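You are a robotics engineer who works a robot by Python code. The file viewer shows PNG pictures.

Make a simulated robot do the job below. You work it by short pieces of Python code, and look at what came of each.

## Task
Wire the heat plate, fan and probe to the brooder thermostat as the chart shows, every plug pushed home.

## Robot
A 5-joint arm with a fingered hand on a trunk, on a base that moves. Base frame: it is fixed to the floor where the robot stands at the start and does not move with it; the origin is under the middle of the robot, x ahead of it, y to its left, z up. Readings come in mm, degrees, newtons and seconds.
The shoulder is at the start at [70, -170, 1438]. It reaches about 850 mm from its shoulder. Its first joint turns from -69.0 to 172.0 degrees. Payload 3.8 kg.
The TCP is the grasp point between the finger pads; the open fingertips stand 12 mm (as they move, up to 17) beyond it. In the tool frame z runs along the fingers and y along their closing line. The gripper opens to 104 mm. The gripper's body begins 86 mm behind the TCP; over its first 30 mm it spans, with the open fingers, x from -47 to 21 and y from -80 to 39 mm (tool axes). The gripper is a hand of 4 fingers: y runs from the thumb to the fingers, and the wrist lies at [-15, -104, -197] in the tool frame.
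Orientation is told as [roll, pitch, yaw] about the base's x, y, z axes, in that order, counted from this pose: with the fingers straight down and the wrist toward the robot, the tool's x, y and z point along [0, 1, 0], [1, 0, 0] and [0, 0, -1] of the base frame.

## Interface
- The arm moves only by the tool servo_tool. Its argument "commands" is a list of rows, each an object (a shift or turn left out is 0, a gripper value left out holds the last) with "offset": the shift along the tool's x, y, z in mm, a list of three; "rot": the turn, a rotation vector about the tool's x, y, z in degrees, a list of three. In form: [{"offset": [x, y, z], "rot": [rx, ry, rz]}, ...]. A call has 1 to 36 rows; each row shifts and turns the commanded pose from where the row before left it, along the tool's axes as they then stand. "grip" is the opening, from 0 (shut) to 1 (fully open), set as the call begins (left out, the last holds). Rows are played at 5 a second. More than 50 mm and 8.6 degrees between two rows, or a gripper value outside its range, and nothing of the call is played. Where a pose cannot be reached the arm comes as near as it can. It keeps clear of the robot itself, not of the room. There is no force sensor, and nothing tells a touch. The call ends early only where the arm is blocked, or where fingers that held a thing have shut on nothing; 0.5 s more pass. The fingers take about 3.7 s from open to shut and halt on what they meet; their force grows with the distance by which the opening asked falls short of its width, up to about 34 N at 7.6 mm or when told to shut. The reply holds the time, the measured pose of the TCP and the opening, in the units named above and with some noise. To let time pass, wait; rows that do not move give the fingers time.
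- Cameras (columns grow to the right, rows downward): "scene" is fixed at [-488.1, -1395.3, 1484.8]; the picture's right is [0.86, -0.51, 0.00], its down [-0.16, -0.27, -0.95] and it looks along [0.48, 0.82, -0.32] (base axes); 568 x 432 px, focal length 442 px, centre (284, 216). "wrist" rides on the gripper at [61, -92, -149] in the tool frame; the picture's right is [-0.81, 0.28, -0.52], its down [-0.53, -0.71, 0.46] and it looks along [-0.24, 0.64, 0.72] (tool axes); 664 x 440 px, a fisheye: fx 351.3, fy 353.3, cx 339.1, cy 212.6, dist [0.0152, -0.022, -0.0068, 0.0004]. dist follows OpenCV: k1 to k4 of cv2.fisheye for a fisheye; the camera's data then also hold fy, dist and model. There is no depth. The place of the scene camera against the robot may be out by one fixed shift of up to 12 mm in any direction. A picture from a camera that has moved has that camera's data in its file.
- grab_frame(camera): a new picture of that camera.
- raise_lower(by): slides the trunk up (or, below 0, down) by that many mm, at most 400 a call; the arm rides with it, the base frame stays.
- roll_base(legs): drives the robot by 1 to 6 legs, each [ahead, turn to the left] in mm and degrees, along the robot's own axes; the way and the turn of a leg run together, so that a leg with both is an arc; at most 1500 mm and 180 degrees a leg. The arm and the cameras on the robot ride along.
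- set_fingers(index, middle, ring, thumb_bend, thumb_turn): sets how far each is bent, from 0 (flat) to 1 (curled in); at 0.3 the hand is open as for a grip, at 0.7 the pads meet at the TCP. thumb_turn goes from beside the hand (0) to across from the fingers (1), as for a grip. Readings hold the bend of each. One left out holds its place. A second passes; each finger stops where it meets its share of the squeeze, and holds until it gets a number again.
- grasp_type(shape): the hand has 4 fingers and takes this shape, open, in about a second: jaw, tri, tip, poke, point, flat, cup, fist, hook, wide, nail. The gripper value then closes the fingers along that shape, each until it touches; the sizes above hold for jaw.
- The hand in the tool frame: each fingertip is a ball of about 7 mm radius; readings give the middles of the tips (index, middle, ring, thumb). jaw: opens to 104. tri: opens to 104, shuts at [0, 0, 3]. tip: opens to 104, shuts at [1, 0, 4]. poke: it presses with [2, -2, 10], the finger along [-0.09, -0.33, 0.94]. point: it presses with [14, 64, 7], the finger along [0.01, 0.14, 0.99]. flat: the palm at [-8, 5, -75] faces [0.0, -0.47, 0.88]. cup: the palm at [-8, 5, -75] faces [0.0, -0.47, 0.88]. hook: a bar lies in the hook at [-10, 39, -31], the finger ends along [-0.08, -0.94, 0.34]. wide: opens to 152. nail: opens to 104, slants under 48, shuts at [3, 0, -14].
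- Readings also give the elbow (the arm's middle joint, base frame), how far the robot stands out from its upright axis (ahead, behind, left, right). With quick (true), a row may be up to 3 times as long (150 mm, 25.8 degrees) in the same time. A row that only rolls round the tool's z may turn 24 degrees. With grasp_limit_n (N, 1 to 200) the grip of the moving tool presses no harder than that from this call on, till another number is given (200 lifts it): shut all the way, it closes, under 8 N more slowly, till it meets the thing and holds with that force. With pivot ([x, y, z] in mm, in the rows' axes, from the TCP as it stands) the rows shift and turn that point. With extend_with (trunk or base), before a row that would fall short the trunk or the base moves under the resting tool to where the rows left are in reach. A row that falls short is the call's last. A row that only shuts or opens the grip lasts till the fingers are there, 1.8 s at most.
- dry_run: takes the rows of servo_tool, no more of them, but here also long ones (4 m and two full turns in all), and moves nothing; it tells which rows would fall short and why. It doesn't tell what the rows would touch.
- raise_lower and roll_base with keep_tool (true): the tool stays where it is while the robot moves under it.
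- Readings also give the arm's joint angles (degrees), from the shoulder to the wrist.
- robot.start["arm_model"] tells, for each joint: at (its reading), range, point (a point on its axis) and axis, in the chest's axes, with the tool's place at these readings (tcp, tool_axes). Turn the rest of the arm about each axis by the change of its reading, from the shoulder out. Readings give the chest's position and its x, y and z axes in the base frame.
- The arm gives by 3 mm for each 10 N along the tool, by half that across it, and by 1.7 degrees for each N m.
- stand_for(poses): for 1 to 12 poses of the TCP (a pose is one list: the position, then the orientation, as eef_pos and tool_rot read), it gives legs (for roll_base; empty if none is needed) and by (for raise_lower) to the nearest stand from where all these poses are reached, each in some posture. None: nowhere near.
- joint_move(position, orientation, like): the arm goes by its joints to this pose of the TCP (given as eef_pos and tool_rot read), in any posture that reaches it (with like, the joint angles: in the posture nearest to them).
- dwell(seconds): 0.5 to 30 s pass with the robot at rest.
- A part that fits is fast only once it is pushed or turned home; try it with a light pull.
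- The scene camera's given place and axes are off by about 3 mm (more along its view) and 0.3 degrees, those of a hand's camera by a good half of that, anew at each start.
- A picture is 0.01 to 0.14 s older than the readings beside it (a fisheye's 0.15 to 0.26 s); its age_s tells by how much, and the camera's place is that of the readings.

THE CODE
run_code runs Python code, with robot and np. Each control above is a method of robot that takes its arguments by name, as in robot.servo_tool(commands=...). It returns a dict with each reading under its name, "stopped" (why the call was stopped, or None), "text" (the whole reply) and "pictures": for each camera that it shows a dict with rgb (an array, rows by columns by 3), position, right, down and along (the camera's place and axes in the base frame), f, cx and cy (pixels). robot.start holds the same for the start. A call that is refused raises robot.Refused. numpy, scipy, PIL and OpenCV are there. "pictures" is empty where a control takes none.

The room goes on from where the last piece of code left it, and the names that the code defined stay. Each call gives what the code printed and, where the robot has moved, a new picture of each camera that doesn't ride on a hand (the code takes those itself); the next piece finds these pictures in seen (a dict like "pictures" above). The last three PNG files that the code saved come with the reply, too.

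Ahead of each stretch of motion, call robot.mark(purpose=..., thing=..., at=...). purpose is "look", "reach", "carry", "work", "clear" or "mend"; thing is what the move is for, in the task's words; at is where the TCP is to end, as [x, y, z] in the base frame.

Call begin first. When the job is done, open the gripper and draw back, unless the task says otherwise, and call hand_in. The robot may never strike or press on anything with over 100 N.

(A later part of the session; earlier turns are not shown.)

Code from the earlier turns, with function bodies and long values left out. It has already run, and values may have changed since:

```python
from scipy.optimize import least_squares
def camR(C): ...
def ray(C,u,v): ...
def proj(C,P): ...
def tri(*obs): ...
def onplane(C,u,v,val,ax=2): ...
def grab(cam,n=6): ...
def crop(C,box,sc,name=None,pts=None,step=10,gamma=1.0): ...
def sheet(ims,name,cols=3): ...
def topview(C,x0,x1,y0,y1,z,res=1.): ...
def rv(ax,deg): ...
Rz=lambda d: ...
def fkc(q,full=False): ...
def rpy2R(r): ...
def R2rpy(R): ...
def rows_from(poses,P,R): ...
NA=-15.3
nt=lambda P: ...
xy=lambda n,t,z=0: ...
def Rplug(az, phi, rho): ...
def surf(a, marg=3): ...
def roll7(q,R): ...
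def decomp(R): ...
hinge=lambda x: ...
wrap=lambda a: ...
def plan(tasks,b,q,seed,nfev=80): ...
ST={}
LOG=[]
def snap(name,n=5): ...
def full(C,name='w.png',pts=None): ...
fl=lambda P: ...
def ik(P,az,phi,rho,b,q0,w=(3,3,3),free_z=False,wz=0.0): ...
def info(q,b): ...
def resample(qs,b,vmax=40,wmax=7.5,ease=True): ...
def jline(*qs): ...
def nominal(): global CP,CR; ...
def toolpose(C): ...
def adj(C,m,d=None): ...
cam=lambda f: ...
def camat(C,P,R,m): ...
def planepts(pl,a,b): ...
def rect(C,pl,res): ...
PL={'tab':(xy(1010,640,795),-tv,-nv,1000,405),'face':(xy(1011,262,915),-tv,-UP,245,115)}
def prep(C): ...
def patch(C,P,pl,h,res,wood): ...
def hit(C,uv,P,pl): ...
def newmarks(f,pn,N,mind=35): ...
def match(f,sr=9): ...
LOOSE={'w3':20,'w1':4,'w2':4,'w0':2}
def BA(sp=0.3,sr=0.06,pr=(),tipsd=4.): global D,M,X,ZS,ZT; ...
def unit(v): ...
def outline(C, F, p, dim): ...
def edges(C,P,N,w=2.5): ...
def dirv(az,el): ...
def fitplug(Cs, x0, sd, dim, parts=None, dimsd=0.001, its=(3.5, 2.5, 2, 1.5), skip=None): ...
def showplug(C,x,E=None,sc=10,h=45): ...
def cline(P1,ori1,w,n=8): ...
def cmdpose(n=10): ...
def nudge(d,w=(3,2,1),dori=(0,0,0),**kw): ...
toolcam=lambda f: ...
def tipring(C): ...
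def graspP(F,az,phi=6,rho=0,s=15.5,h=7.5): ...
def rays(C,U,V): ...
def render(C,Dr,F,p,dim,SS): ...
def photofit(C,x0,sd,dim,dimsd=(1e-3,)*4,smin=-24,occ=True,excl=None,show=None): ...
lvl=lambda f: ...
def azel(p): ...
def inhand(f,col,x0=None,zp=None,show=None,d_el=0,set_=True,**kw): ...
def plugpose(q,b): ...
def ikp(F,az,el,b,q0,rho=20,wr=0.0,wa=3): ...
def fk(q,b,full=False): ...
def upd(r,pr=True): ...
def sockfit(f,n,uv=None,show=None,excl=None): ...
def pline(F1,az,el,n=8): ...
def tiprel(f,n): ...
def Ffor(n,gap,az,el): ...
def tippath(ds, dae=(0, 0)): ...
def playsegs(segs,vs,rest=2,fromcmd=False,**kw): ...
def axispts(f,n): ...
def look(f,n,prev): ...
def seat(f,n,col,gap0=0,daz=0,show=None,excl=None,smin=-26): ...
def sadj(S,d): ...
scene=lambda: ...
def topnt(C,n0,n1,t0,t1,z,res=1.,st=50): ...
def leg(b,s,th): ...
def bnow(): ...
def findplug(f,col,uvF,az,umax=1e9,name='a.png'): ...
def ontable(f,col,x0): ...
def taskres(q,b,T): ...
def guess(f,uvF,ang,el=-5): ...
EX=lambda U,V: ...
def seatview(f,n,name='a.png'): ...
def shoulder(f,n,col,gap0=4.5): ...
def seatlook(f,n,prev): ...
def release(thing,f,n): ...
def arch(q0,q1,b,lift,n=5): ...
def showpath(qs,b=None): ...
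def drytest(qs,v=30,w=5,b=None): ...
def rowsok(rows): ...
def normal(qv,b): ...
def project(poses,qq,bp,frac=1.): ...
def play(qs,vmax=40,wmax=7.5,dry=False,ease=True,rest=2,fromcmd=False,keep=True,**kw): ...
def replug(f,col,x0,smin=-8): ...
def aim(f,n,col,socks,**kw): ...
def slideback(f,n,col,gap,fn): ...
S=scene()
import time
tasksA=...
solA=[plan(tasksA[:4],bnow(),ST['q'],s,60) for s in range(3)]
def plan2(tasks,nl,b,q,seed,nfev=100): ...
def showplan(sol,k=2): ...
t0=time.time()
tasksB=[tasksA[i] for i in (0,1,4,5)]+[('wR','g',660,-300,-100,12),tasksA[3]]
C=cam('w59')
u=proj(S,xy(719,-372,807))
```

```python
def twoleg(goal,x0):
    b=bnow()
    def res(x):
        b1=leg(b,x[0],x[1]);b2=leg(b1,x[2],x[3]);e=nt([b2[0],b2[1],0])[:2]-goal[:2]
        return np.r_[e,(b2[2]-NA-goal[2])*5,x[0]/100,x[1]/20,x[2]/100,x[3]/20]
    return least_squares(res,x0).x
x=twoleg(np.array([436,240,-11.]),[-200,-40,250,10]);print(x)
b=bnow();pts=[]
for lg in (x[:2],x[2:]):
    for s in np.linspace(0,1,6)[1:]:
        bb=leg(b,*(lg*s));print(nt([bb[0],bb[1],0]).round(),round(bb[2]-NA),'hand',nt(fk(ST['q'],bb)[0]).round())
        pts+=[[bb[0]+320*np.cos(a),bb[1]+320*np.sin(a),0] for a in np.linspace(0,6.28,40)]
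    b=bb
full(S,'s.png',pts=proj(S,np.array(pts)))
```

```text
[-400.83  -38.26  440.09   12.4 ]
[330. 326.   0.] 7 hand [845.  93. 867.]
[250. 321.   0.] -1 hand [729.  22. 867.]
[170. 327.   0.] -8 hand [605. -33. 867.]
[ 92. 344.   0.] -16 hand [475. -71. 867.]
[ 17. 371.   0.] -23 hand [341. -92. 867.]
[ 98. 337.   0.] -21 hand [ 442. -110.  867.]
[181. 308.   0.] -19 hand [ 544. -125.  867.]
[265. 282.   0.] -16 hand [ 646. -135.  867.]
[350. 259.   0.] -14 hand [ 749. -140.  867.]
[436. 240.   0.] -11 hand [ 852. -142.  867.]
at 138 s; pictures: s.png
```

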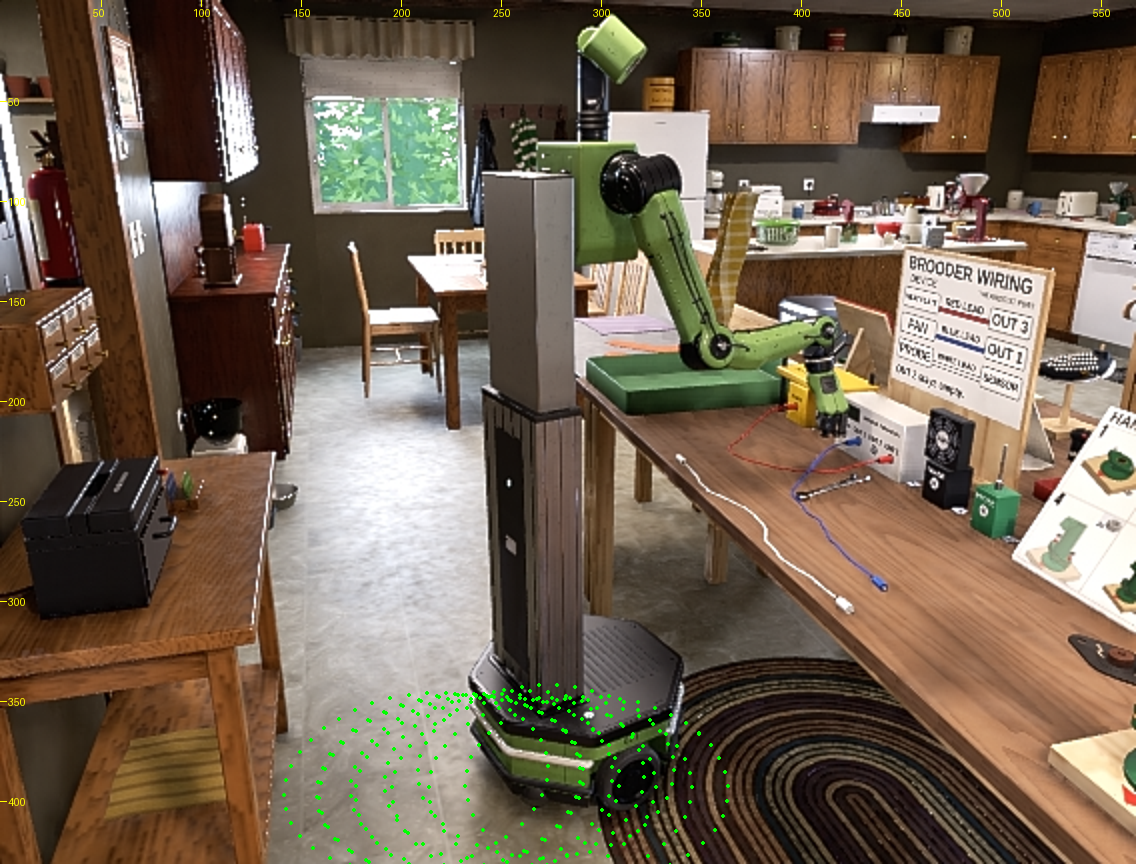

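```python
def twoleg(goal,x0,wt=20):
    b=bnow()
    def res(x):
        b1=leg(b,x[0],x[1]);b2=leg(b1,x[2],x[3]);e=nt([b2[0],b2[1],0])[:2]-goal[:2]
        return np.r_[e,(b2[2]-NA-goal[2])*5,x[0]/100,x[1]/wt,x[2]/100,x[3]/wt]
    return least_squares(res,x0).x
def showlegs(lgs,q=None):
    b=bnow();pts=[];q=ST['q'] if q is None else q
    for lg in lgs:
        for s in np.linspace(0,1,5)[1:]:
            bb=leg(b,*(np.array(lg)*s));print(nt([bb[0],bb[1],0]).round(),round(bb[2]-NA),'hand',nt(fk(q,bb)[0]).round())
        b=bb
x=twoleg(np.array([438,245,-11.]),[-200,-40,250,10],70);print(x);showlegs([x[:2],x[2:]])
```

```text
[  -4.1  -149.23  126.27  123.43]
[408. 341.   0.] -23 hand [ 740. -116.  867.]
[407. 342.   0.] -60 hand [ 394. -223.  867.]
[407. 343.   0.] -97 hand [ 54. -98. 867.]
[407. 344.   0.] -134 hand [-140.  206.  867.]
[392. 316.   0.] -104 hand [ -8. -82. 867.]
[393. 285.   0.] -73 hand [ 255. -262.  867.]
[410. 259.   0.] -42 hand [ 572. -282.  867.]
[438. 245.   0.] -11 hand [ 854. -137.  867.]
at 138 s; pictures: none, as the robot has not moved
```

```python
x=twoleg(np.array([438,252,-11.]),[-200,-40,250,10],36);print(x);showlegs([x[:2],x[2:]])
```

```text
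[-192.8   -99.57  268.82   73.75]
[361. 339.   0.] -10 hand [783. -36. 867.]
[317. 357.   0.] -35 hand [ 542. -160.  867.]
[285. 393.   0.] -60 hand [ 271. -172.  867.]
[270. 438.   0.] -85 hand [ 20. -68. 867.]
[287. 373.   0.] -66 hand [ 210. -186.  867.]
[323. 317.   0.] -48 hand [ 427. -238.  867.]
[375. 275.   0.] -29 hand [ 649. -218.  867.]
[438. 252.   0.] -11 hand [ 854. -130.  867.]
at 138 s; pictures: none, as the robot has not moved
```

```python
x=twoleg(np.array([438,255,-11.]),[-200,-40,250,10],26);print(x);showlegs([x[:2],x[2:]])
assert x[0]>-335 and x[1]>-60
robot.mark(purpose='reach',thing='blue lead, right plug',at=fl(xy(719,-372,793)))
r=upd(robot.roll_base(legs=[fl(x[:2]),fl(x[2:])]))
print(r['text'][:400])
S=scene();crop(S,(250,100,568,400),3,'s.png',step=50)
```

```text
[-304.27  -53.29  351.74   27.45]
[334. 330.   0.] 1 hand [823.  48. 867.]
[258. 337.   0.] -12 hand [669. -51. 867.]
[186. 361.   0.] -25 hand [ 496. -111.  867.]
[122. 401.   0.] -38 hand [ 315. -129.  867.]
[194. 351.   0.] -32 hand [ 449. -153.  867.]
[271. 309.   0.] -25 hand [ 585. -160.  867.]
[353. 277.   0.] -18 hand [ 720. -152.  867.]
[438. 255.   0.] -11 hand [ 854. -127.  867.]
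t 143.2 stop: None | nt [ 841.26 -118.41  876.4 ] az,phi,rho [-27.8   8.5  24.4] w 26.1 q [ 11.   14.4  84.8 -93.5 108.8] base [ 417.01  263.27 1406.2 ] -10.8 [ 0.02 -0.75] | err [ 0.08 -0.6  -0.66] [-0.07 -0.03  0.02]
t: 143.2
eef_pos: [780.2, -336.2, 876.4]
tool_rot: [8.5, 24.4, -133.1]
gripper_width: 26.1
shape: nail
bend: [0.71, 0.93, 0.95, 0.5, 1.0]
fingertips: [[2.3, 21.4, -14.2], [-8.9, -4.7, -46.6], [-24.9, -7.3, -54.6], [4.2, -21.4, -14.8]]
joint angles: [11.0, 14.4, 0.0, 84.8, 0.0, -93.5, 108.8]
elbow: [520.0, -164.4, 1087.0]
trunk travel left (down, up): [-855.0, 85.0]
robot x, y, heading: [487.2, 134
at 143 s; pictures: scene, s.png
```

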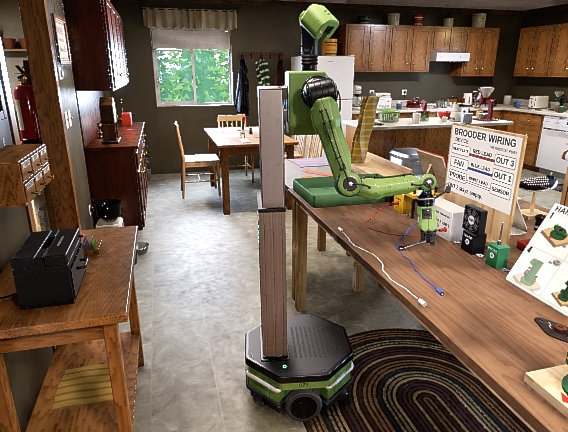

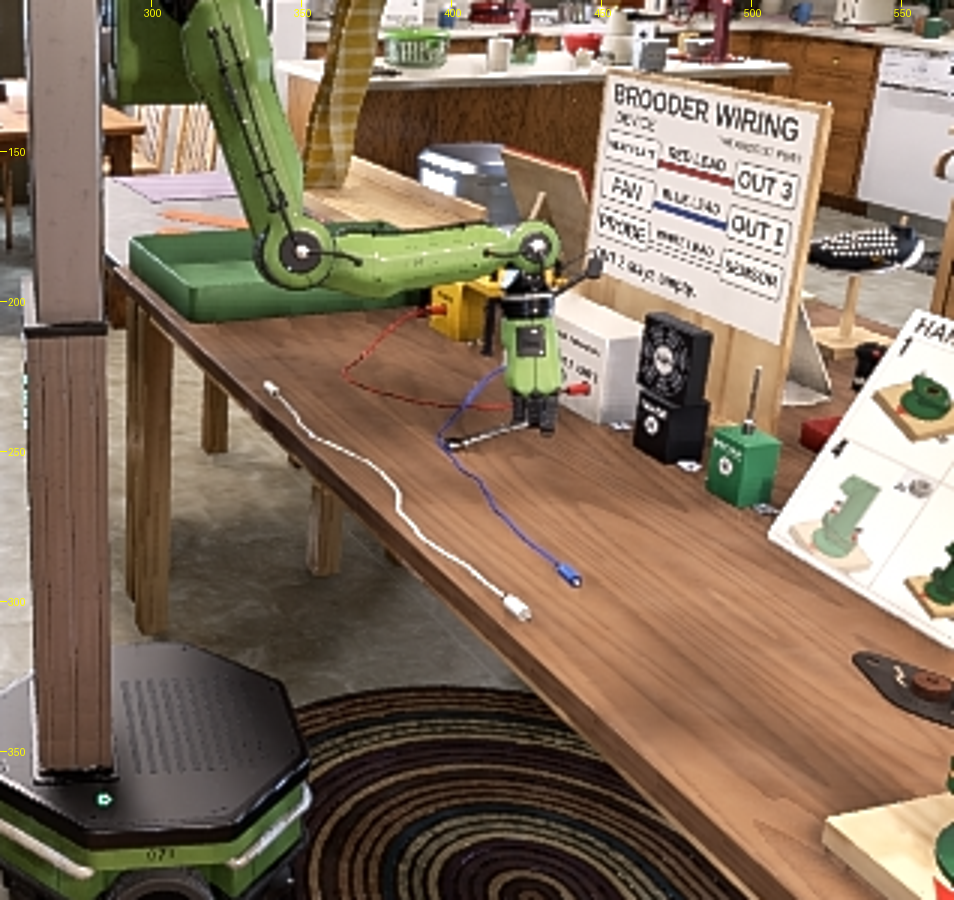

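```python
snap('w60');LOOSE['w60']=10;print(match('w60'));BA();full(cam('w60'))
print(PL['tab'], nt(PL['tab'][0]))
b=bnow();print(nt([b[0],b[1],b[3]]))
Fb=xy(719,-372,807)+dirv(NA-95,0)*14
for az in (-91,-95,-100):
    Pg=graspP(Fb,NA+az,12,0,15);x=ik(Pg,az,12,0,ST['b'],[33,34,40,-106,151],(3,3,3),True);bb=ST['b'].copy();bb[3]=x[5];print(info(x[:5],bb),x[5])
```

```text
9
chi2 383 dof 1027 mount [-1.12 -0.42 -0.52 -0.03  0.11 -0.09] ZT,ZS [800.   844.96] sd [0.25 0.24 0.85 0.04 0.03 0.03 0.84 0.87] tips [ 0.26 -0.87] last D [-2.34  0.94  0.66 -0.03 -0.18 -0.03]
(array([1143.08,  350.8 ,  799.91]), array([-0.26, -0.96, -0.  ]), array([-0.96,  0.26, -0.  ]), 1300, 405) [1010.    640.    799.91]
[ 434.57  257.81 1402.5 ]
q [  33.73   36.52   48.61 -113.01  145.12] nt [ 718.02 -371.51  792.8 ] ori [-91.01  11.59   1.41] elbow [ 592. -149. 1015.] 1222.173163464458
q [  36.42   36.35   44.55 -113.01  147.83] nt [ 719.02 -371.56  792.8 ] ori [-95.02  11.55   1.48] elbow [ 602. -150. 1021.] 1220.2173211330996
q [  39.97   36.29   39.43 -113.01  151.19] nt [ 720.27 -371.73  792.8 ] ori [-100.03   11.52    1.56] elbow [ 614. -152. 1029.] 1215.5474509907788
at 143 s; pictures: w.png
```

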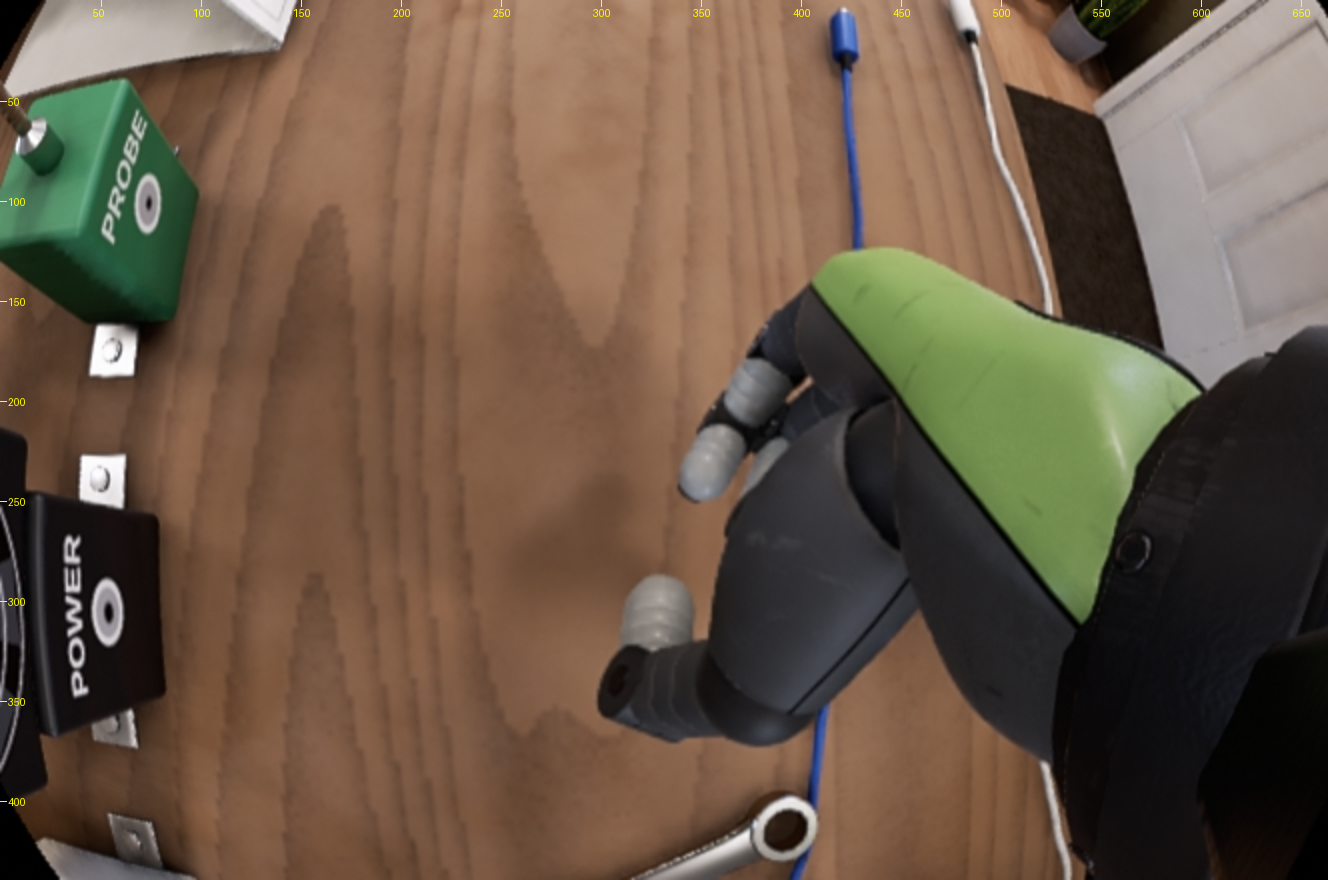

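```python
sh=[]
print(sockfit('w60','fan',(53,305),sh),sockfit('w60','probe',(74,101),sh));newmarks('w60','tab',25,30);BA(pr=['fan','probe']);sheet(sh,'b.png')
xb=findplug('w60','b',(421,9),-95)
for f in ['w59']: print(nt(onplane(cam(f),570.5,7.5,807)))
```

```text
('w60', 'fan', array([ 0.49, -0.79]), np.float64(7.7)) ('w60', 'probe', array([0.42, 0.36]), np.float64(5.9))
chi2 385 dof 1031 mount [-1.15 -0.43 -0.5  -0.03  0.11 -0.09] ZT,ZS [799.98 844.95] sd [0.24 0.24 0.84 0.04 0.03 0.03 0.84 0.86] tips [ 0.25 -0.89] last D [-2.46  0.76  0.57  0.07 -0.25 -0.04]
  fan [1014.98  -99.98  844.81] [[0.0, -0.0], [-0.1, -0.1], [0.0, 0.0], [0.0, 0.1], [-0.0, -0.0], [0.0, -0.0]]
  probe [1015.23 -239.84  844.95] [[-0.0, -0.0], [0.0, -0.0]]
edge [ 715.26 -386.15  806.98] -95.54321398776544 0.2647735286752289 | photo [ 714.73 -386.75  806.98] -97.21810196634168 2.228709897482471
[ 714.57 -377.77  807.  ]
at 143 s; pictures: b.png, a.png
```

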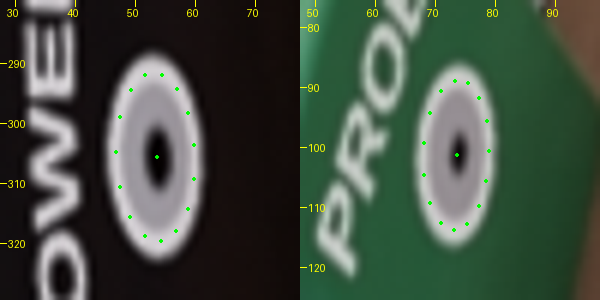

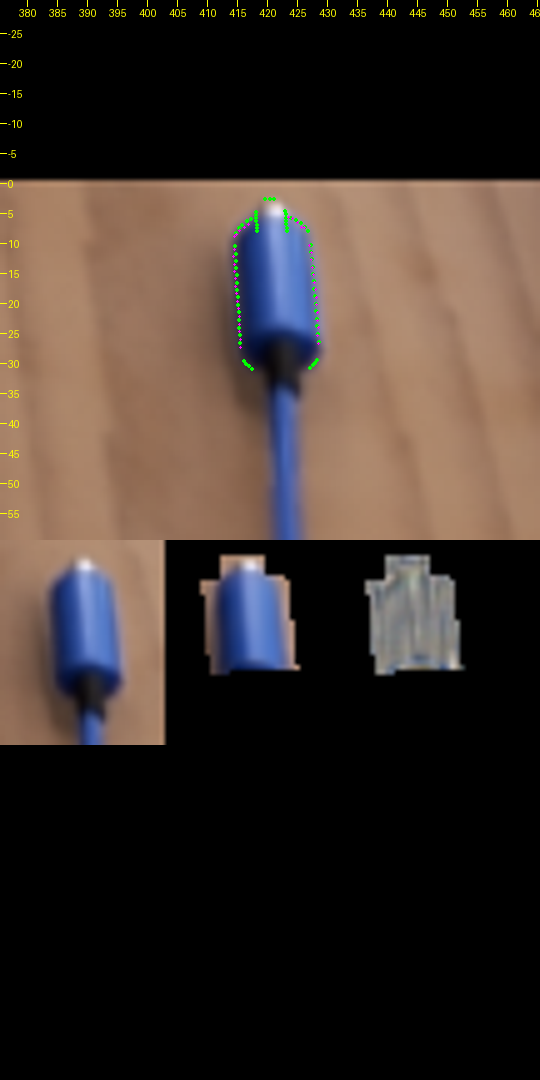

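```python
Fb=xy(715,-386.5,807);azb=-96.5
def turned(b,th):
    c=bnow()[:2];bb=np.array(b,float);bb[:2]=c+Rz(th)[:2,:2]@(bb[:2]-c);bb[2]+=th;return bb
for th in (0,-1.5,-3,-5):
  for phi,rho in ((12,0),(11,0),(10,0),(12,3),(11,2),(13,3)):
    bb=turned(ST['b'],th);Pg=graspP(Fb,NA+azb,phi,rho,15);x=ik(Pg,azb,phi,rho,bb,[33,34,40,-106,151],(3,3,3),True);bb[3]=x[5];print(th,info(x[:5],bb),round(x[5]))
```

```text
0 q [  37.11   36.42   43.13 -113.    148.82] nt [ 716.62 -372.16  792.78] ori [-96.52  11.63   1.22] elbow [ 604. -151. 1024.] 1220
0 q [  37.93   36.48   41.88 -113.    148.02] nt [ 716.65 -371.9   792.77] ori [-96.52  10.73   0.95] elbow [ 607. -151. 1026.] 1219
0 q [  38.77   36.55   40.62 -113.    147.21] nt [ 716.68 -371.65  792.77] ori [-96.51   9.82   0.69] elbow [ 609. -152. 1028.] 1218
0 q [  37.63   34.95   36.21 -104.96  150.58] nt [ 717.4  -372.25  792.8 ] ori [-96.5  12.    3. ] elbow [ 610. -145. 1057.] 1256
0 q [  38.19   35.55   37.67 -108.07  149.15] nt [ 717.17 -371.97  792.78] ori [-96.5  11.    2. ] elbow [ 610. -148. 1046.] 1242
0 q [  36.43   35.12   39.15 -106.54  151.29] nt [ 717.37 -372.5   792.81] ori [-96.5  13.    3. ] elbow [ 606. -144. 1048.] 1250
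-1.5 q [  37.72   35.33   44.25 -113.01  148.48] nt [ 716.6  -372.15  792.78] ori [-96.58  11.11   2.72] elbow [ 599. -151. 1021.] 1219
-1.5 q [  38.51   35.37   43.03 -113.01  147.73] nt [ 716.64 -371.9   792.77] ori [-96.58  10.26   2.45] elbow [ 601. -151. 1023.] 1218
-1.5 q [  39.31   35.43   41.8  -113.01  146.96] nt [ 716.67 -371.64  792.77] ori [-96.57   9.39   2.18] elbow [ 604. -152. 1025.] 1217
-1.5 q [  36.99   35.26   45.52 -113.    149.22] nt [ 717.4  -372.25  792.8 ] ori [-96.5   11.96   3.11] elbow [ 597. -150. 1019.] 1219
-1.5 q [  38.04   35.32   43.83 -113.    148.17] nt [ 717.17 -371.96  792.78] ori [-96.52  10.78   2.68] elbow [ 600. -151. 1022.] 1218
-1.5 q [  36.2    35.23   46.77 -113.    150.01] nt [ 717.36 -372.5   792.81] ori [-96.51  12.84   3.44] elbow [ 594. -149. 1017.] 1219
-3 q [  38.41   34.22   45.22 -113.01  148.1 ] nt [ 716.59 -372.14  792.78] ori [-96.67  10.56   4.2 ] elbow [ 594. -151. 1019.] 1217
-3 q [  39.16   34.26   44.04 -113.01  147.38] nt [ 716.62 -371.89  792.77] ori [-96.67   9.74   3.92] elbow [ 596. -151. 1021.] 1216
-3 q [  39.93   34.3    42.83 -113.01  146.66] nt [ 716.65 -371.63  792.77] ori [-96.67   8.91   3.65] elbow [ 599. -152. 1023.] 1215
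-3 q [  37.65   34.16   46.57 -113.    148.8 ] nt [ 717.38 -372.24  792.8 ] ori [-96.56  11.41   4.61] elbow [ 592. -150. 1016.] 1217
-3 q [  38.68   34.21   44.88 -113.01  147.81] nt [ 717.15 -371.96  792.78] ori [-96.59  10.27   4.16] elbow [ 595. -151. 1019.] 1216
-3 q [  36.9    34.15   47.78 -113.01  149.55] nt [ 717.35 -372.5   792.81] ori [-96.56  12.25   4.93] elbow [ 589. -149. 1014.] 1217
-5 q [  39.42   32.73   46.31 -113.02  147.52] nt [ 716.57 -372.14  792.78] ori [-96.85   9.76   6.13] elbow [ 588. -151. 1015.] 1213
-5 q [  40.13   32.75   45.16 -113.02  146.86] nt [ 716.6  -371.88  792.77] ori [-96.86   8.99   5.84] elbow [ 590. -152. 1017.] 1213
-5 q [  40.86   32.78   43.99 -113.01  146.19] nt [ 716.63 -371.62  792.77] ori [-96.86   8.2    5.57] elbow [ 593. -152. 1020.] 1212
-5 q [  38.63   32.68   47.74 -113.01  148.18] nt [ 717.36 -372.23  792.8 ] ori [-96.68  10.61   6.56] elbow [ 586. -150. 1012.] 1213
-5 q [  39.63   32.71   46.06 -113.01  147.26] nt [ 717.13 -371.95  792.78] ori [-96.74   9.52   6.1 ] elbow [ 589. -151. 1016.] 1213
-5 q [  37.93   32.67   48.92 -113.01  148.87] nt [ 717.33 -372.49  792.81] ori [-96.68  11.41   6.88] elbow [ 583. -149. 1010.] 1214
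at 143 s; pictures: none, as the robot has not moved
```

```python
Pg=graspP(Fb,NA+azb,12,1.9,15);x=ik(Pg,azb,12,1.9,ST['b'],[33,34,40,-106,151],(3,3,3),True);bb=ST['b'].copy();bb[3]=x[5];print(info(x[:5],bb),round(x[5]))
qs=jline(ST['q'],x[:5]);showpath(qs)
robot.mark(purpose='reach',thing='blue lead, right plug',at=fl(Pg))
r=play(qs,fromcmd=True,rest=0,grip=0.23)
if r:
    r=upd(robot.raise_lower(by=float(round(822-ST['P'][2],1))))
    r=upd(robot.dwell(seconds=0.5))
    snap('w61');LOOSE['w61']=2;print(match('w61'));BA();full(cam('w61'));xb2=replug('w61','b',xb)
```

```text
q [  37.01   35.84   41.07 -110.17  149.71] nt [ 717.12 -372.22  792.79] ori [-96.5  12.    1.9] elbow [ 606. -148. 1035.] 1233
   q [ 11.   14.4  84.8 -93.5 108.8] nt [ 841.26 -118.41  876.4 ] ori [-27.85   8.43  24.43] elbow [ 533.  -18. 1091.]
   q [ 15.    17.7   78.07 -96.07 115.09] nt [ 833.87 -164.07  877.77] ori [-38.03   6.24  20.81] elbow [ 549.  -40. 1103.]
   q [ 19.67  21.55  70.22 -99.06 122.44] nt [ 819.89 -216.96  886.13] ori [-49.94   5.25  16.25] elbow [ 566.  -65. 1121.]
   q [  23.67   24.84   63.49 -101.62  128.73] nt [ 803.07 -260.22  898.56] ori [-60.29   5.59  12.37] elbow [ 579.  -86. 1138.]
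   q [  28.34   28.69   55.64 -104.62  136.07] nt [ 777.88 -306.21  918.22] ori [-72.63   7.1    8.18] elbow [ 591. -109. 1161.]
   q [  32.34   31.99   48.92 -107.18  142.36] nt [ 751.85 -340.28  938.5 ] ori [-83.5    9.12   5.02] elbow [ 599. -128. 1181.]
   q [  37.01   35.84   41.07 -110.17  149.71] nt [ 717.12 -372.22  964.83] ori [-96.5  12.    1.9] elbow [ 606. -148. 1207.]
t 145.7 stop: None | nt [ 702.97 -362.14  966.5 ] az,phi,rho [-96.2  12.9  -0.4] w 23.9 q [  33.2   35.8   47.2 -114.6  150.4] base [ 415.58  263.19 1405.3 ] -10.79 [ 0.02 -0.79] | err [-1.45 -0.04 -0.72] [-0.11  0.04 -0.01]
  rows 11 miss nt [-14.14  10.08   1.67] []
t 148.0 stop: None | nt [ 706.82 -362.95  822.7 ] az,phi,rho [-96.1  12.8  -0.4] w 23.9 q [  33.2   35.8   47.1 -114.5  150.3] base [ 416.82  262.08 1261.9 ] -10.79 [ 0.01 -0.8 ] | err [ 1.33 -0.28 -0.83] [-0.07  0.02  0.01]
t 148.5 stop: None | nt [ 706.94 -362.61  822.2 ] az,phi,rho [-96.1  12.8  -0.4] w 23.9 q [  33.2   35.8   47.  -114.4  150.3] base [ 416.84  261.98 1262.  ] -10.79 [ 0.01 -0.8 ] | err [ 1.77  0.19 -0.96] [-0.07  0.02  0.01]
0
chi2 385 dof 1031 mount [-1.15 -0.43 -0.5  -0.03  0.11 -0.09] ZT,ZS [799.98 844.95] sd [0.24 0.24 0.84 0.04 0.03 0.03 0.84 0.86] tips [ 0.25 -0.89] last D [0. 0. 0. 0. 0. 0.]
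plug [ 715.34 -388.53  806.99] -96.91332785250785 tool at [ 707.16 -363.46  821.87] F in tool [ 20.19 -10.91  19.76]
at 148 s; pictures: scene, w.png, a.png
```

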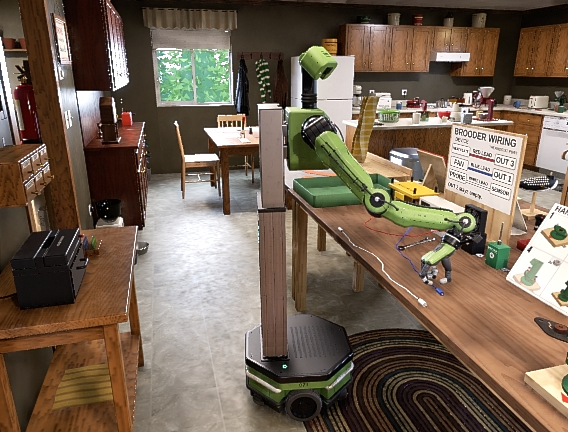

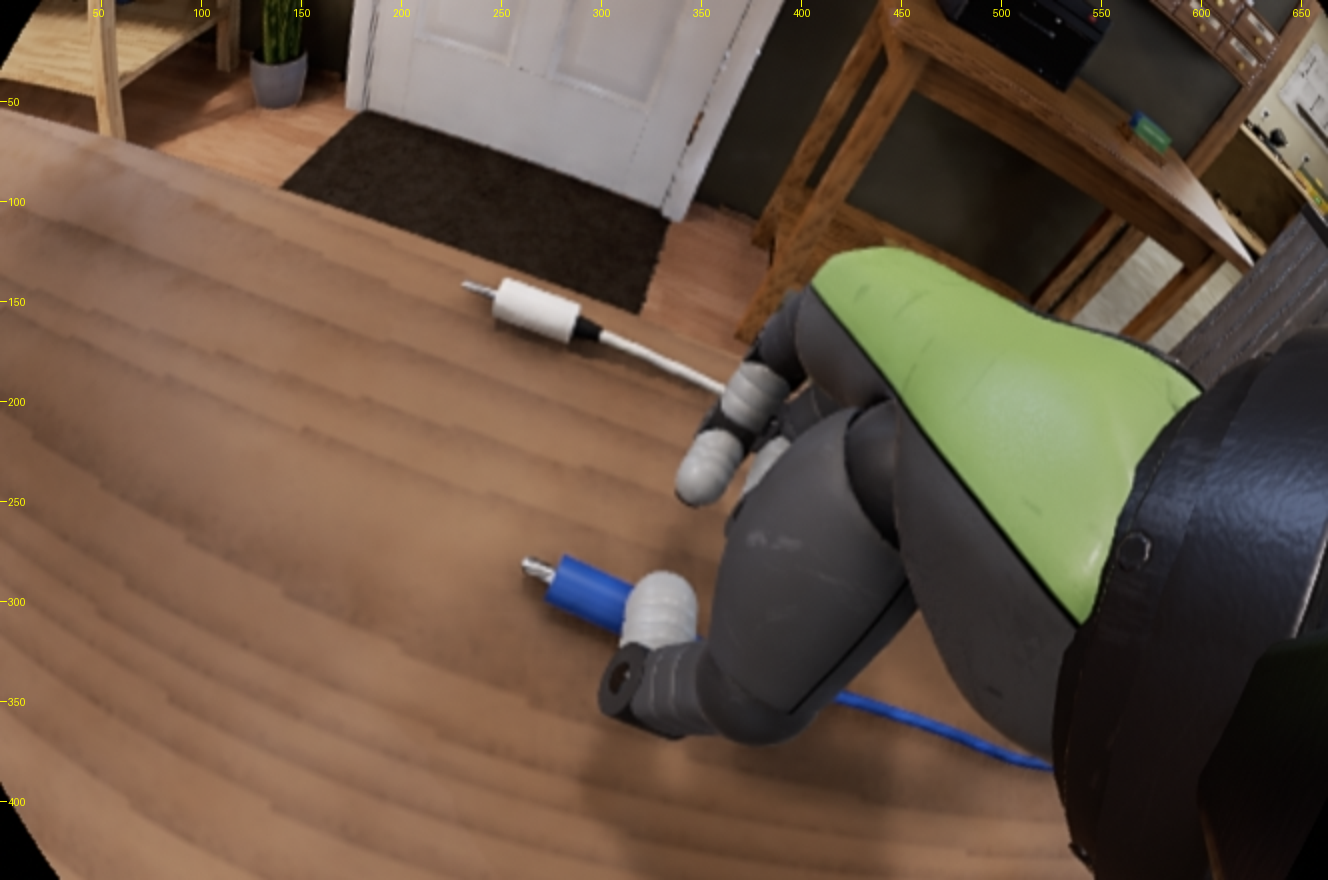

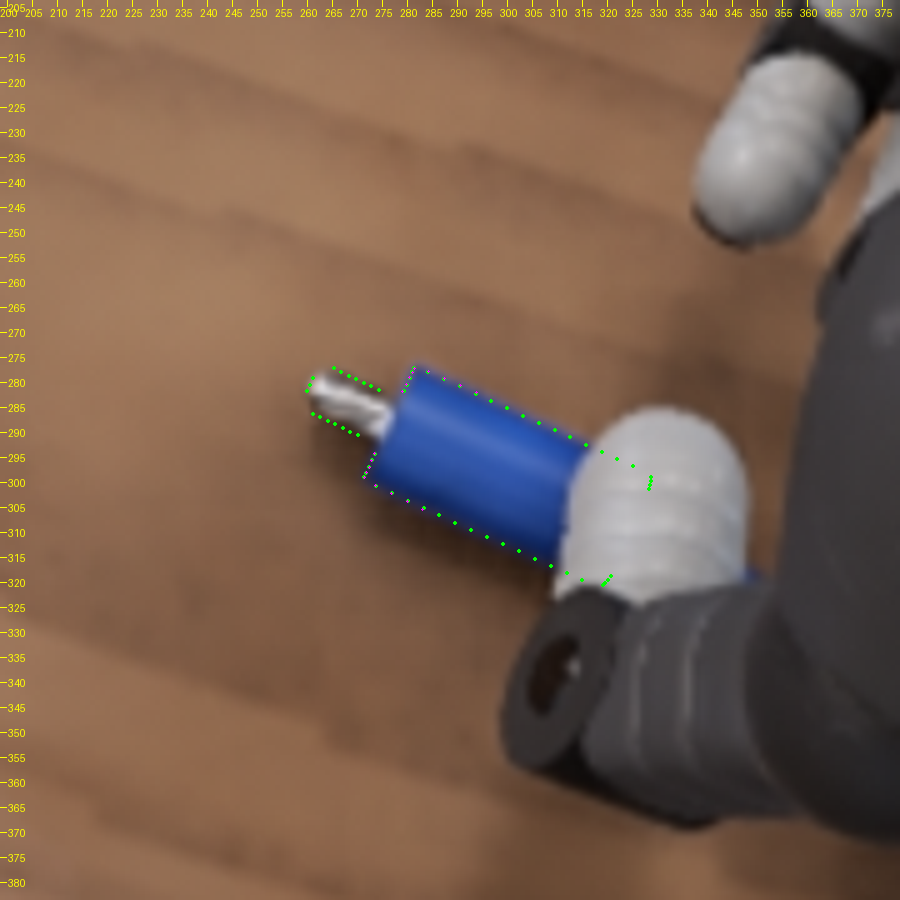

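```python
newmarks('w61','tab',15,30)
xwR=findplug('w61','w',(249,148),-90,name='b.png')
C=cam('w61');Pg=graspP(xb2[:3],xb2[3],12,1.8,15);d=Pg-C['Pt']-xy(0.7,-0.1,0);d[2]=-4;print(nt(d))
qs=cline(ST['P']+d,[-96.9,12.2,1.5],(3,2,1),4);print(info(qs[-1],ST['b']))
r=play(qs,vmax=10)
if r:
    snap('w62');print(match('w62'));BA();xb3=replug('w62','b',xb2);print('to go',nt(graspP(xb3[:3],xb3[3],*decomp(ST['R'])[1:],15)-cam('w62')['Pt']))
```

```text
edge [ 623.86 -436.59  806.99] -89.72590143970366 0.15926814574563186 | photo [ 623.79 -436.61  806.99] -90.1867918289577 1.8121284107977358
[  9.67 -10.7   -4.  ]
q [  37.02   35.87   40.34 -109.65  150.09] nt [ 716.61 -373.31  818.2 ] ori [-96.9   12.18   1.87] elbow [ 607. -148. 1063.]
t 149.4 stop: None | nt [ 715.52 -373.53  818.4 ] az,phi,rho [-97.2  12.1   1.9] w 23.9 q [  37.3   35.8   40.  -109.7  150.3] base [ 416.75  261.95 1262.  ] -10.79 [ 0.01 -0.8 ] | err [-0.05 -0.22 -1.  ] [-0.01 -0.02  0.01]
  rows 4 miss nt [-1.09 -0.22  0.2 ] []
14
chi2 398 dof 1059 mount [-1.14 -0.42 -0.45 -0.03  0.11 -0.09] ZT,ZS [799.93 844.89] sd [0.24 0.24 0.84 0.04 0.03 0.03 0.84 0.86] tips [ 0.31 -0.91] last D [ 0.16  0.09 -0.1   0.   -0.01  0.01]
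plug [ 714.25 -388.72  806.99] -97.27246470959257 tool at [ 715.94 -373.27  818.22] F in tool [12.84  0.11 14.24]
to go [  0.62  -1.22 -25.49]
at 149 s; pictures: scene, b.png, a.png
```

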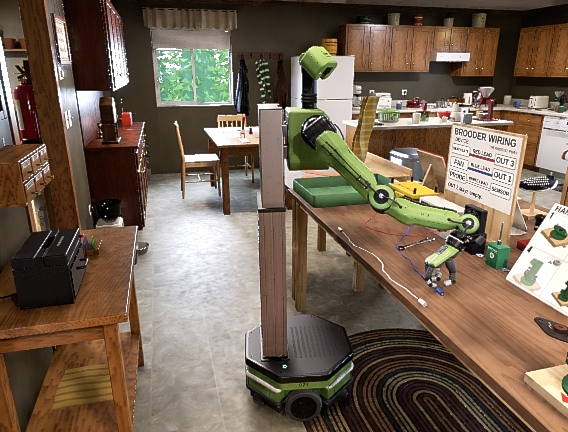

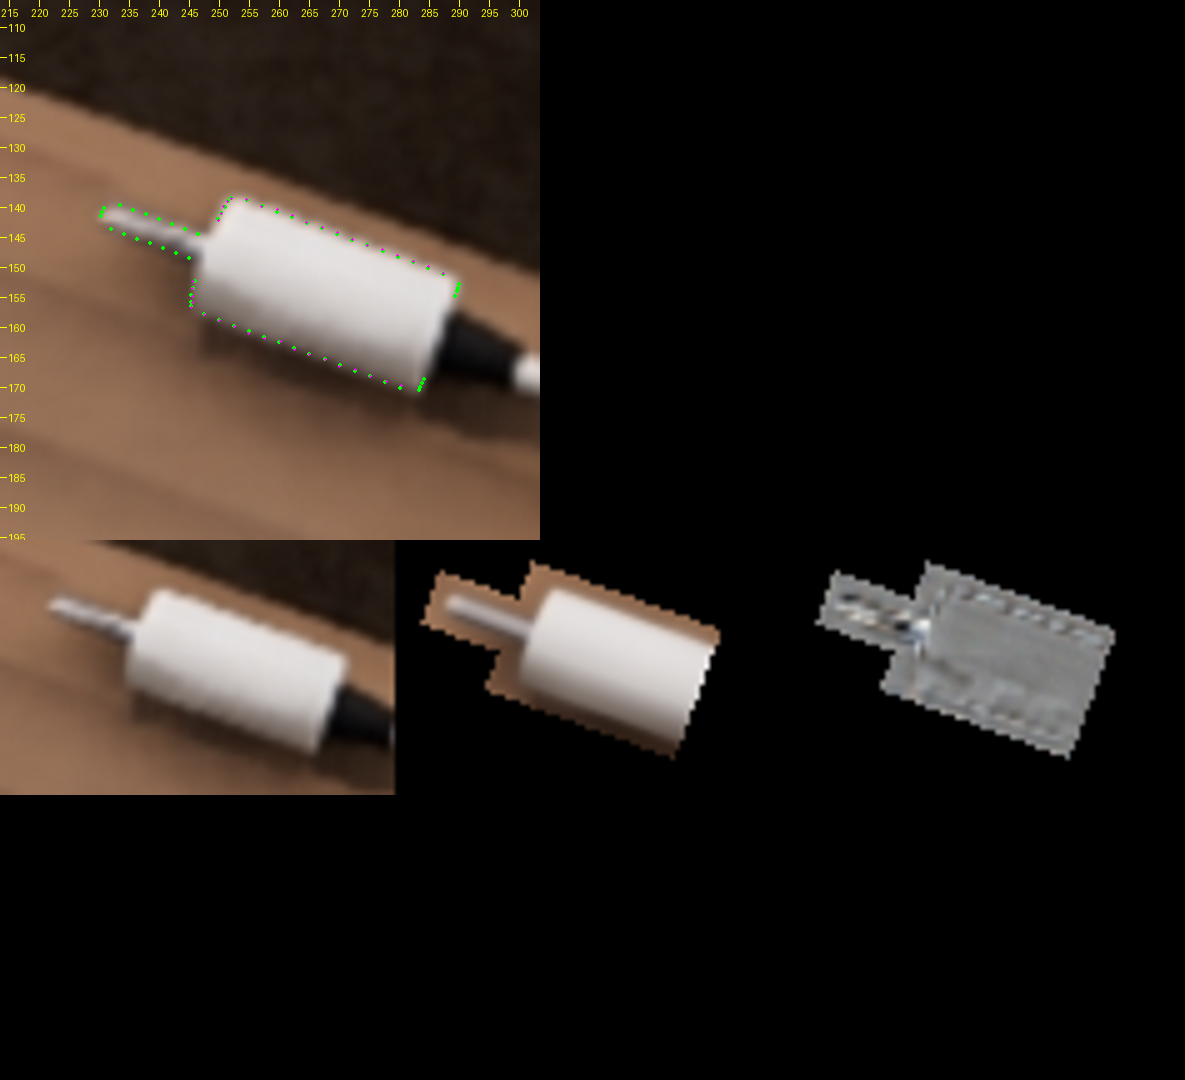

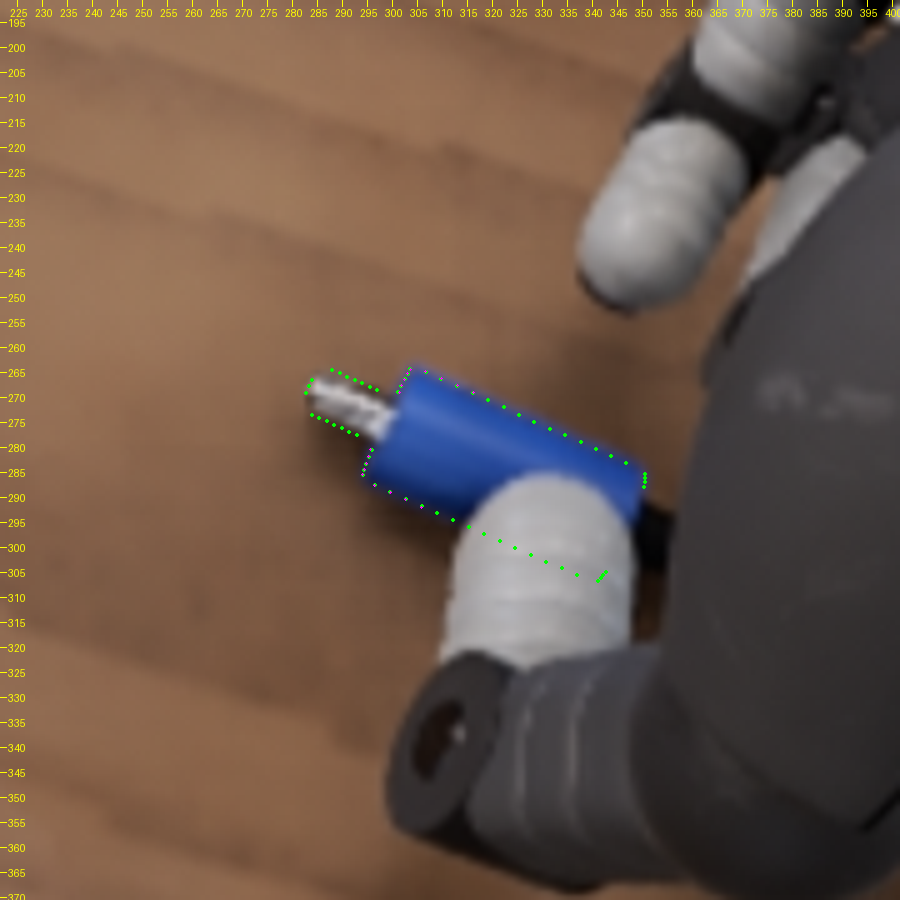

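```python
r=upd(robot.raise_lower(by=-27.0))
r=upd(robot.servo_tool(commands=[{'offset':[0,0,0]}]*2,grip=0,grasp_limit_n=6));print(r['fingertips'])
snap('w63');LOOSE['w63']=2;print(match('w63'));BA();ontable('w63','b',xb3)
```

```text
t 150.4 stop: None | nt [ 715.53 -372.8   793.2 ] az,phi,rho [-97.2  12.1   1.9] w 24.1 q [  37.2   35.9   40.4 -110.   150.2] base [ 417.44  262.45 1233.7 ] -10.79 [-0.02 -0.81] | err [-0.28  0.82  0.13] [ 0.06 -0.08 -0.05]
t 152.1 stop: None | nt [ 716.34 -373.1   793.3 ] az,phi,rho [-97.2  12.1   1.9] w 10.4 q [  37.2   35.9   40.2 -109.9  150.2] base [ 417.3   262.21 1233.7 ] -10.78 [-0.01 -0.82] | err [1.08 0.22 1.12] [-0.02 -0.13 -0.02]
[[2.8, 10.6, -15.1], [-8.6, -3.3, -53.0], [-24.7, -7.0, -61.6], [3.0, -13.5, -15.4]]
12
chi2 404 dof 1083 mount [-1.15 -0.42 -0.44 -0.03  0.11 -0.09] ZT,ZS [799.93 844.89] sd [0.24 0.24 0.84 0.04 0.03 0.03 0.84 0.86] tips [ 0.31 -0.91] last D [ 0.47  0.02 -0.36 -0.03  0.02 -0.06]
on table: F [17.78  1.29 10.67] [  1.85 -12.21] zp 13.91031795771044 1.6881025116221369
at 152 s; pictures: scene, a.png
```

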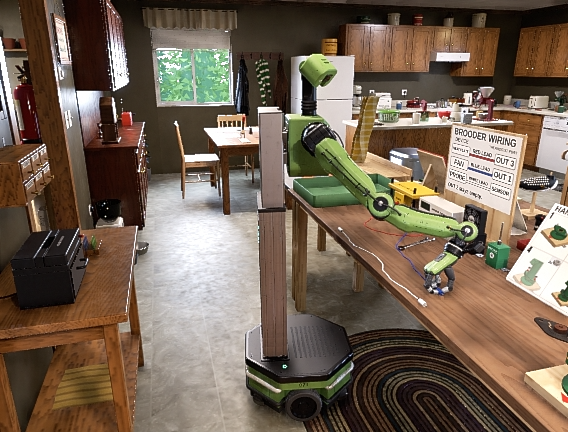

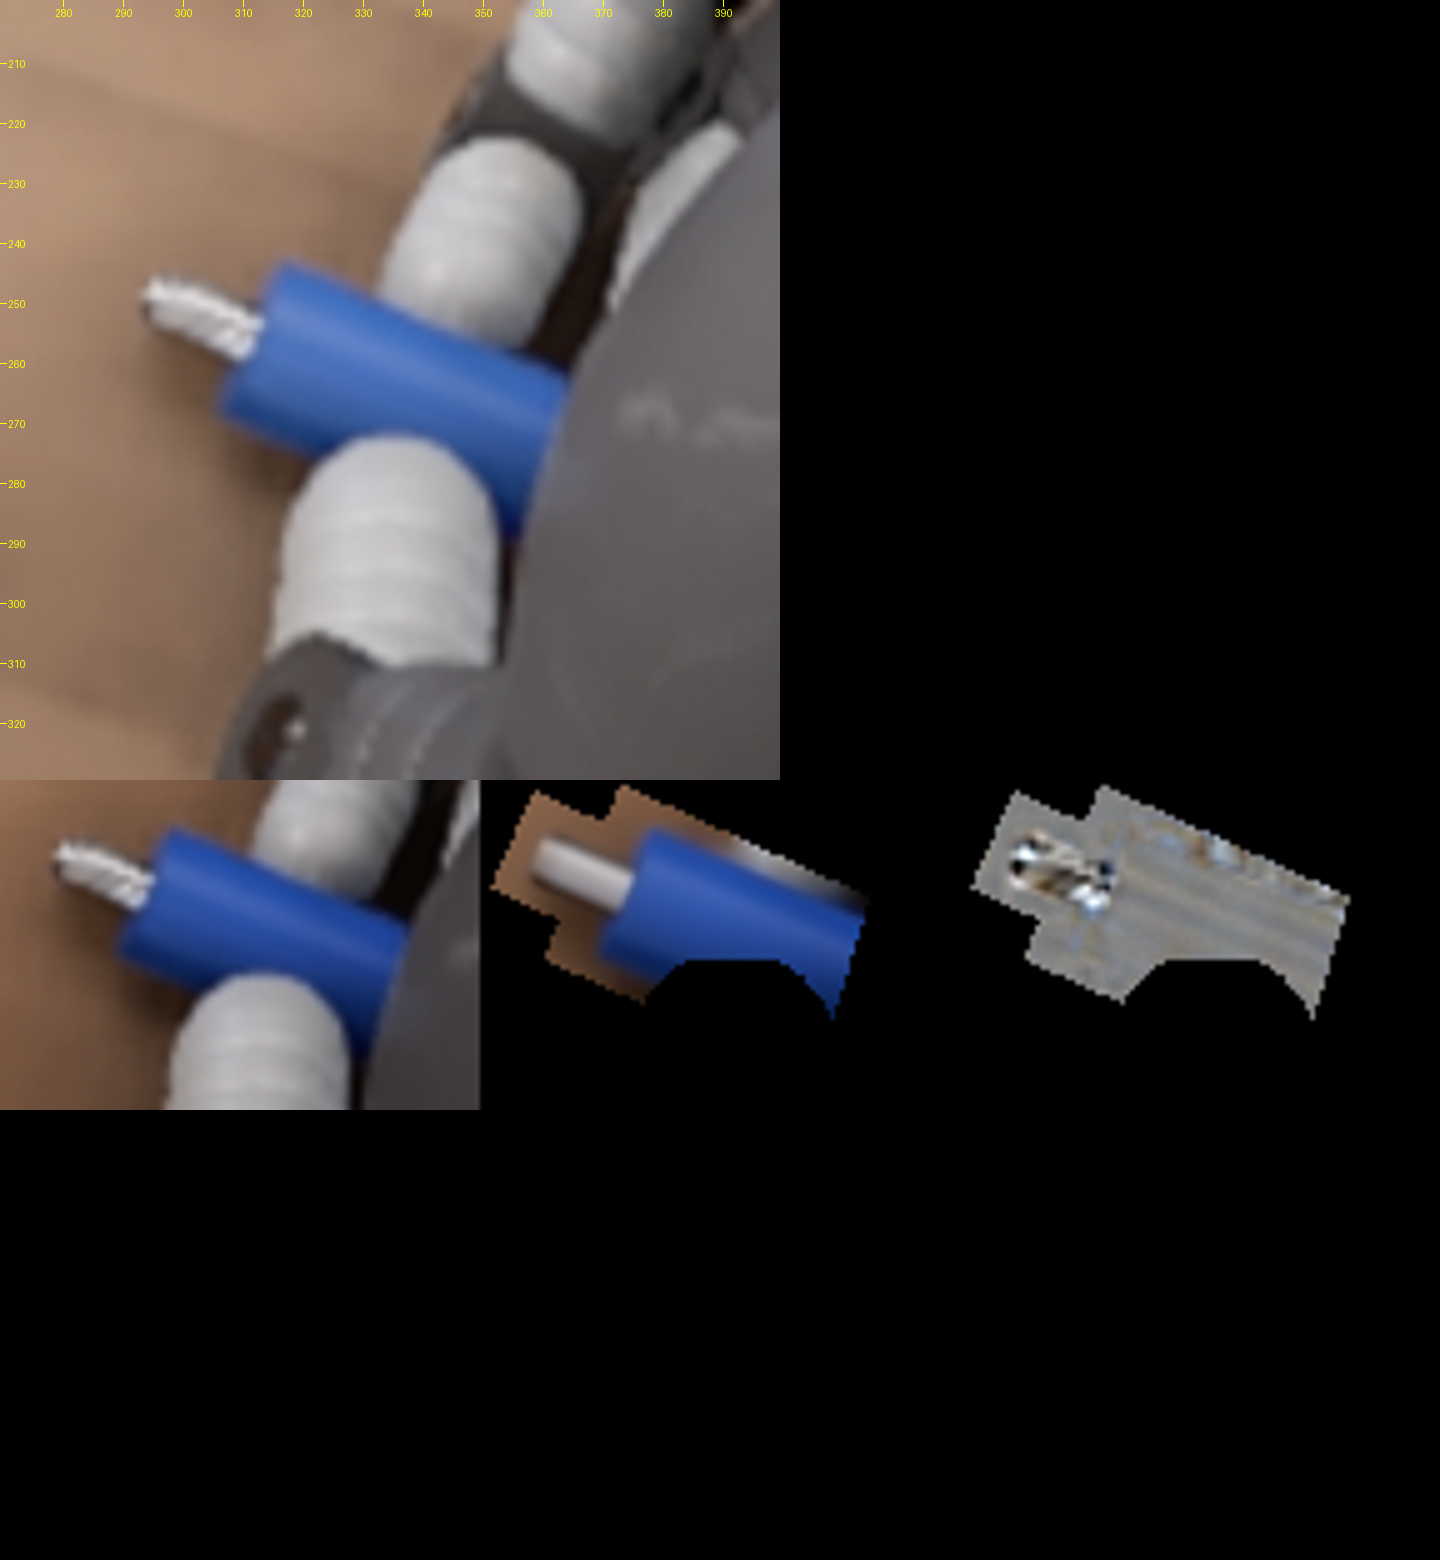

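```python
def moved(b,s,th):
    c=bnow();c2=leg(c,s,th);bb=np.array(b,float);bb[:2]=c2[:2]+Rz(th)[:2,:2]@(bb[:2]-c[:2]);bb[2]+=th;return bb
for s,th in ((0,0),(0,4),(0,8),(-30,7),(0,12)):
  for z in (1280,1310,1340):
    bb=moved(ST['b'],s,th);bb[3]=z
    q=ikp(Ffor('fan',0,0,0),0,0,bb,[32,14,67,-88,82]);print(s,th,z,info(q,bb),azel(plugpose(q,bb)[1])-[NA,0])
print([(n,np.round(L['q']).tolist(),nt(L['P']).round().tolist(),np.round(decomp(L['R'])).tolist()) for n,L in enumerate(LOG) if nt(L['P'])[0]>975][::4])
```

```text
0 0 1280 q [ 35.49   9.13  63.45 -89.    82.6 ] nt [990.44 -94.09 831.82] ori [-2.05 11.27 27.68] elbow [ 664.  -11. 1029.] [ 0. -0.]
0 0 1310 q [ 35.41   8.82  57.57 -83.14  82.78] nt [990.44 -94.03 831.85] ori [-2.05 11.26 27.97] elbow [ 664.  -10. 1058.] [0. 0.]
0 0 1340 q [ 36.17   8.51  50.2  -76.6   82.87] nt [990.44 -93.95 831.88] ori [-2.06 11.24 28.32] elbow [ 668.   -8. 1091.] [ 0. -0.]
0 4 1280 q [ 31.9   12.95  68.56 -90.42  85.09] nt [990.44 -94.81 831.51] ori [-1.99 11.39 24.54] elbow [ 661.  -15. 1019.] [-0. -0.]
0 4 1310 q [ 31.64  12.5   63.04 -84.75  85.38] nt [990.44 -94.71 831.55] ori [-2.   11.38 24.96] elbow [ 660.  -12. 1047.] [0. 0.]
0 4 1340 q [ 32.08  12.03  56.31 -78.57  85.54] nt [990.44 -94.6  831.6 ] ori [-2.01 11.36 25.45] elbow [ 663.   -9. 1079.] [-0. -0.]
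0 8 1280 q [ 28.25  16.87  73.05 -91.57  87.95] nt [990.44 -95.59 831.24] ori [-1.94 11.52 21.22] elbow [ 658.  -20. 1012.] [0. 0.]
0 8 1310 q [ 27.88  16.25  67.77 -86.03  88.33] nt [990.44 -95.45 831.28] ori [-1.95 11.49 21.79] elbow [ 657.  -16. 1040.] [ 0. -0.]
0 8 1340 q [ 28.14  15.62  61.44 -80.07  88.55] nt [990.44 -95.3  831.33] ori [-1.96 11.47 22.42] elbow [ 659.  -12. 1069.] [-0. -0.]
-30 7 1280 q [ 35.7   15.13  60.96 -86.87  86.09] nt [990.44 -95.06 831.42] ori [-1.98 11.43 23.48] elbow [ 659.  -12. 1035.] [-0. -0.]
-30 7 1310 q [ 35.87  14.61  54.75 -80.92  86.35] nt [990.44 -94.94 831.46] ori [-1.98 11.41 23.98] elbow [ 661.   -9. 1065.] [ 0. -0.]
-30 7 1340 q [ 36.98  14.09  46.79 -74.17  86.43] nt [990.44 -94.8  831.52] ori [-1.99 11.39 24.59] elbow [ 666.   -7. 1099.] [-0.  0.]
0 12 1280 q [ 24.47  20.86  77.   -92.53  91.18] nt [990.44 -96.42 830.99] ori [-1.9  11.64 17.73] elbow [ 656.  -26. 1007.] [-0. -0.]
0 12 1310 q [ 24.04  20.07  71.86 -87.09  91.65] nt [990.44 -96.24 831.04] ori [-1.91 11.61 18.46] elbow [ 655.  -22. 1034.] [ 0. -0.]
0 12 1340 q [ 24.2   19.26  65.81 -81.28  91.93] nt [990.44 -96.05 831.1 ] ori [-1.92 11.59 19.27] elbow [ 656.  -17. 1063.] [0. 0.]
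[(24, [29.0, 16.0, 55.0, -88.0, 124.0], [988.0, 448.0, 830.0], [4.0, 7.0, 24.0]), (28, [30.0, 16.0, 54.0, -88.0, 124.0], [992.0, 448.0, 831.0], [4.0, 7.0, 24.0]), (32, [30.0, 16.0, 53.0, -87.0, 124.0], [993.0, 446.0, 830.0], [4.0, 7.0, 24.0]), (38, [27.0, 16.0, 60.0, -90.0, 125.0], [976.0, 446.0, 832.0], [4.0, 7.0, 24.0]), (60, [23.0, 18.0, 53.0, -70.0, 89.0], [1001.0, 47.0, 835.0], [6.0, 8.0, 20.0]), (65, [19.0, 19.0, 59.0, -73.0, 90.0], [979.0, 47.0, 833.0], [6.0, 8.0, 19.0]), (80, [23.0, 14.0, 57.0, -78.0, 106.0], [999.0, 170.0, 830.0], [-2.0, 8.0, 26.0]), (84, [20.0, 14.0, 64.0, -81.0, 107.0], [980.0, 171.0, 834.0], [-3.0, 8.0, 25.0])]
at 152 s; pictures: none, as the robot has not moved
```

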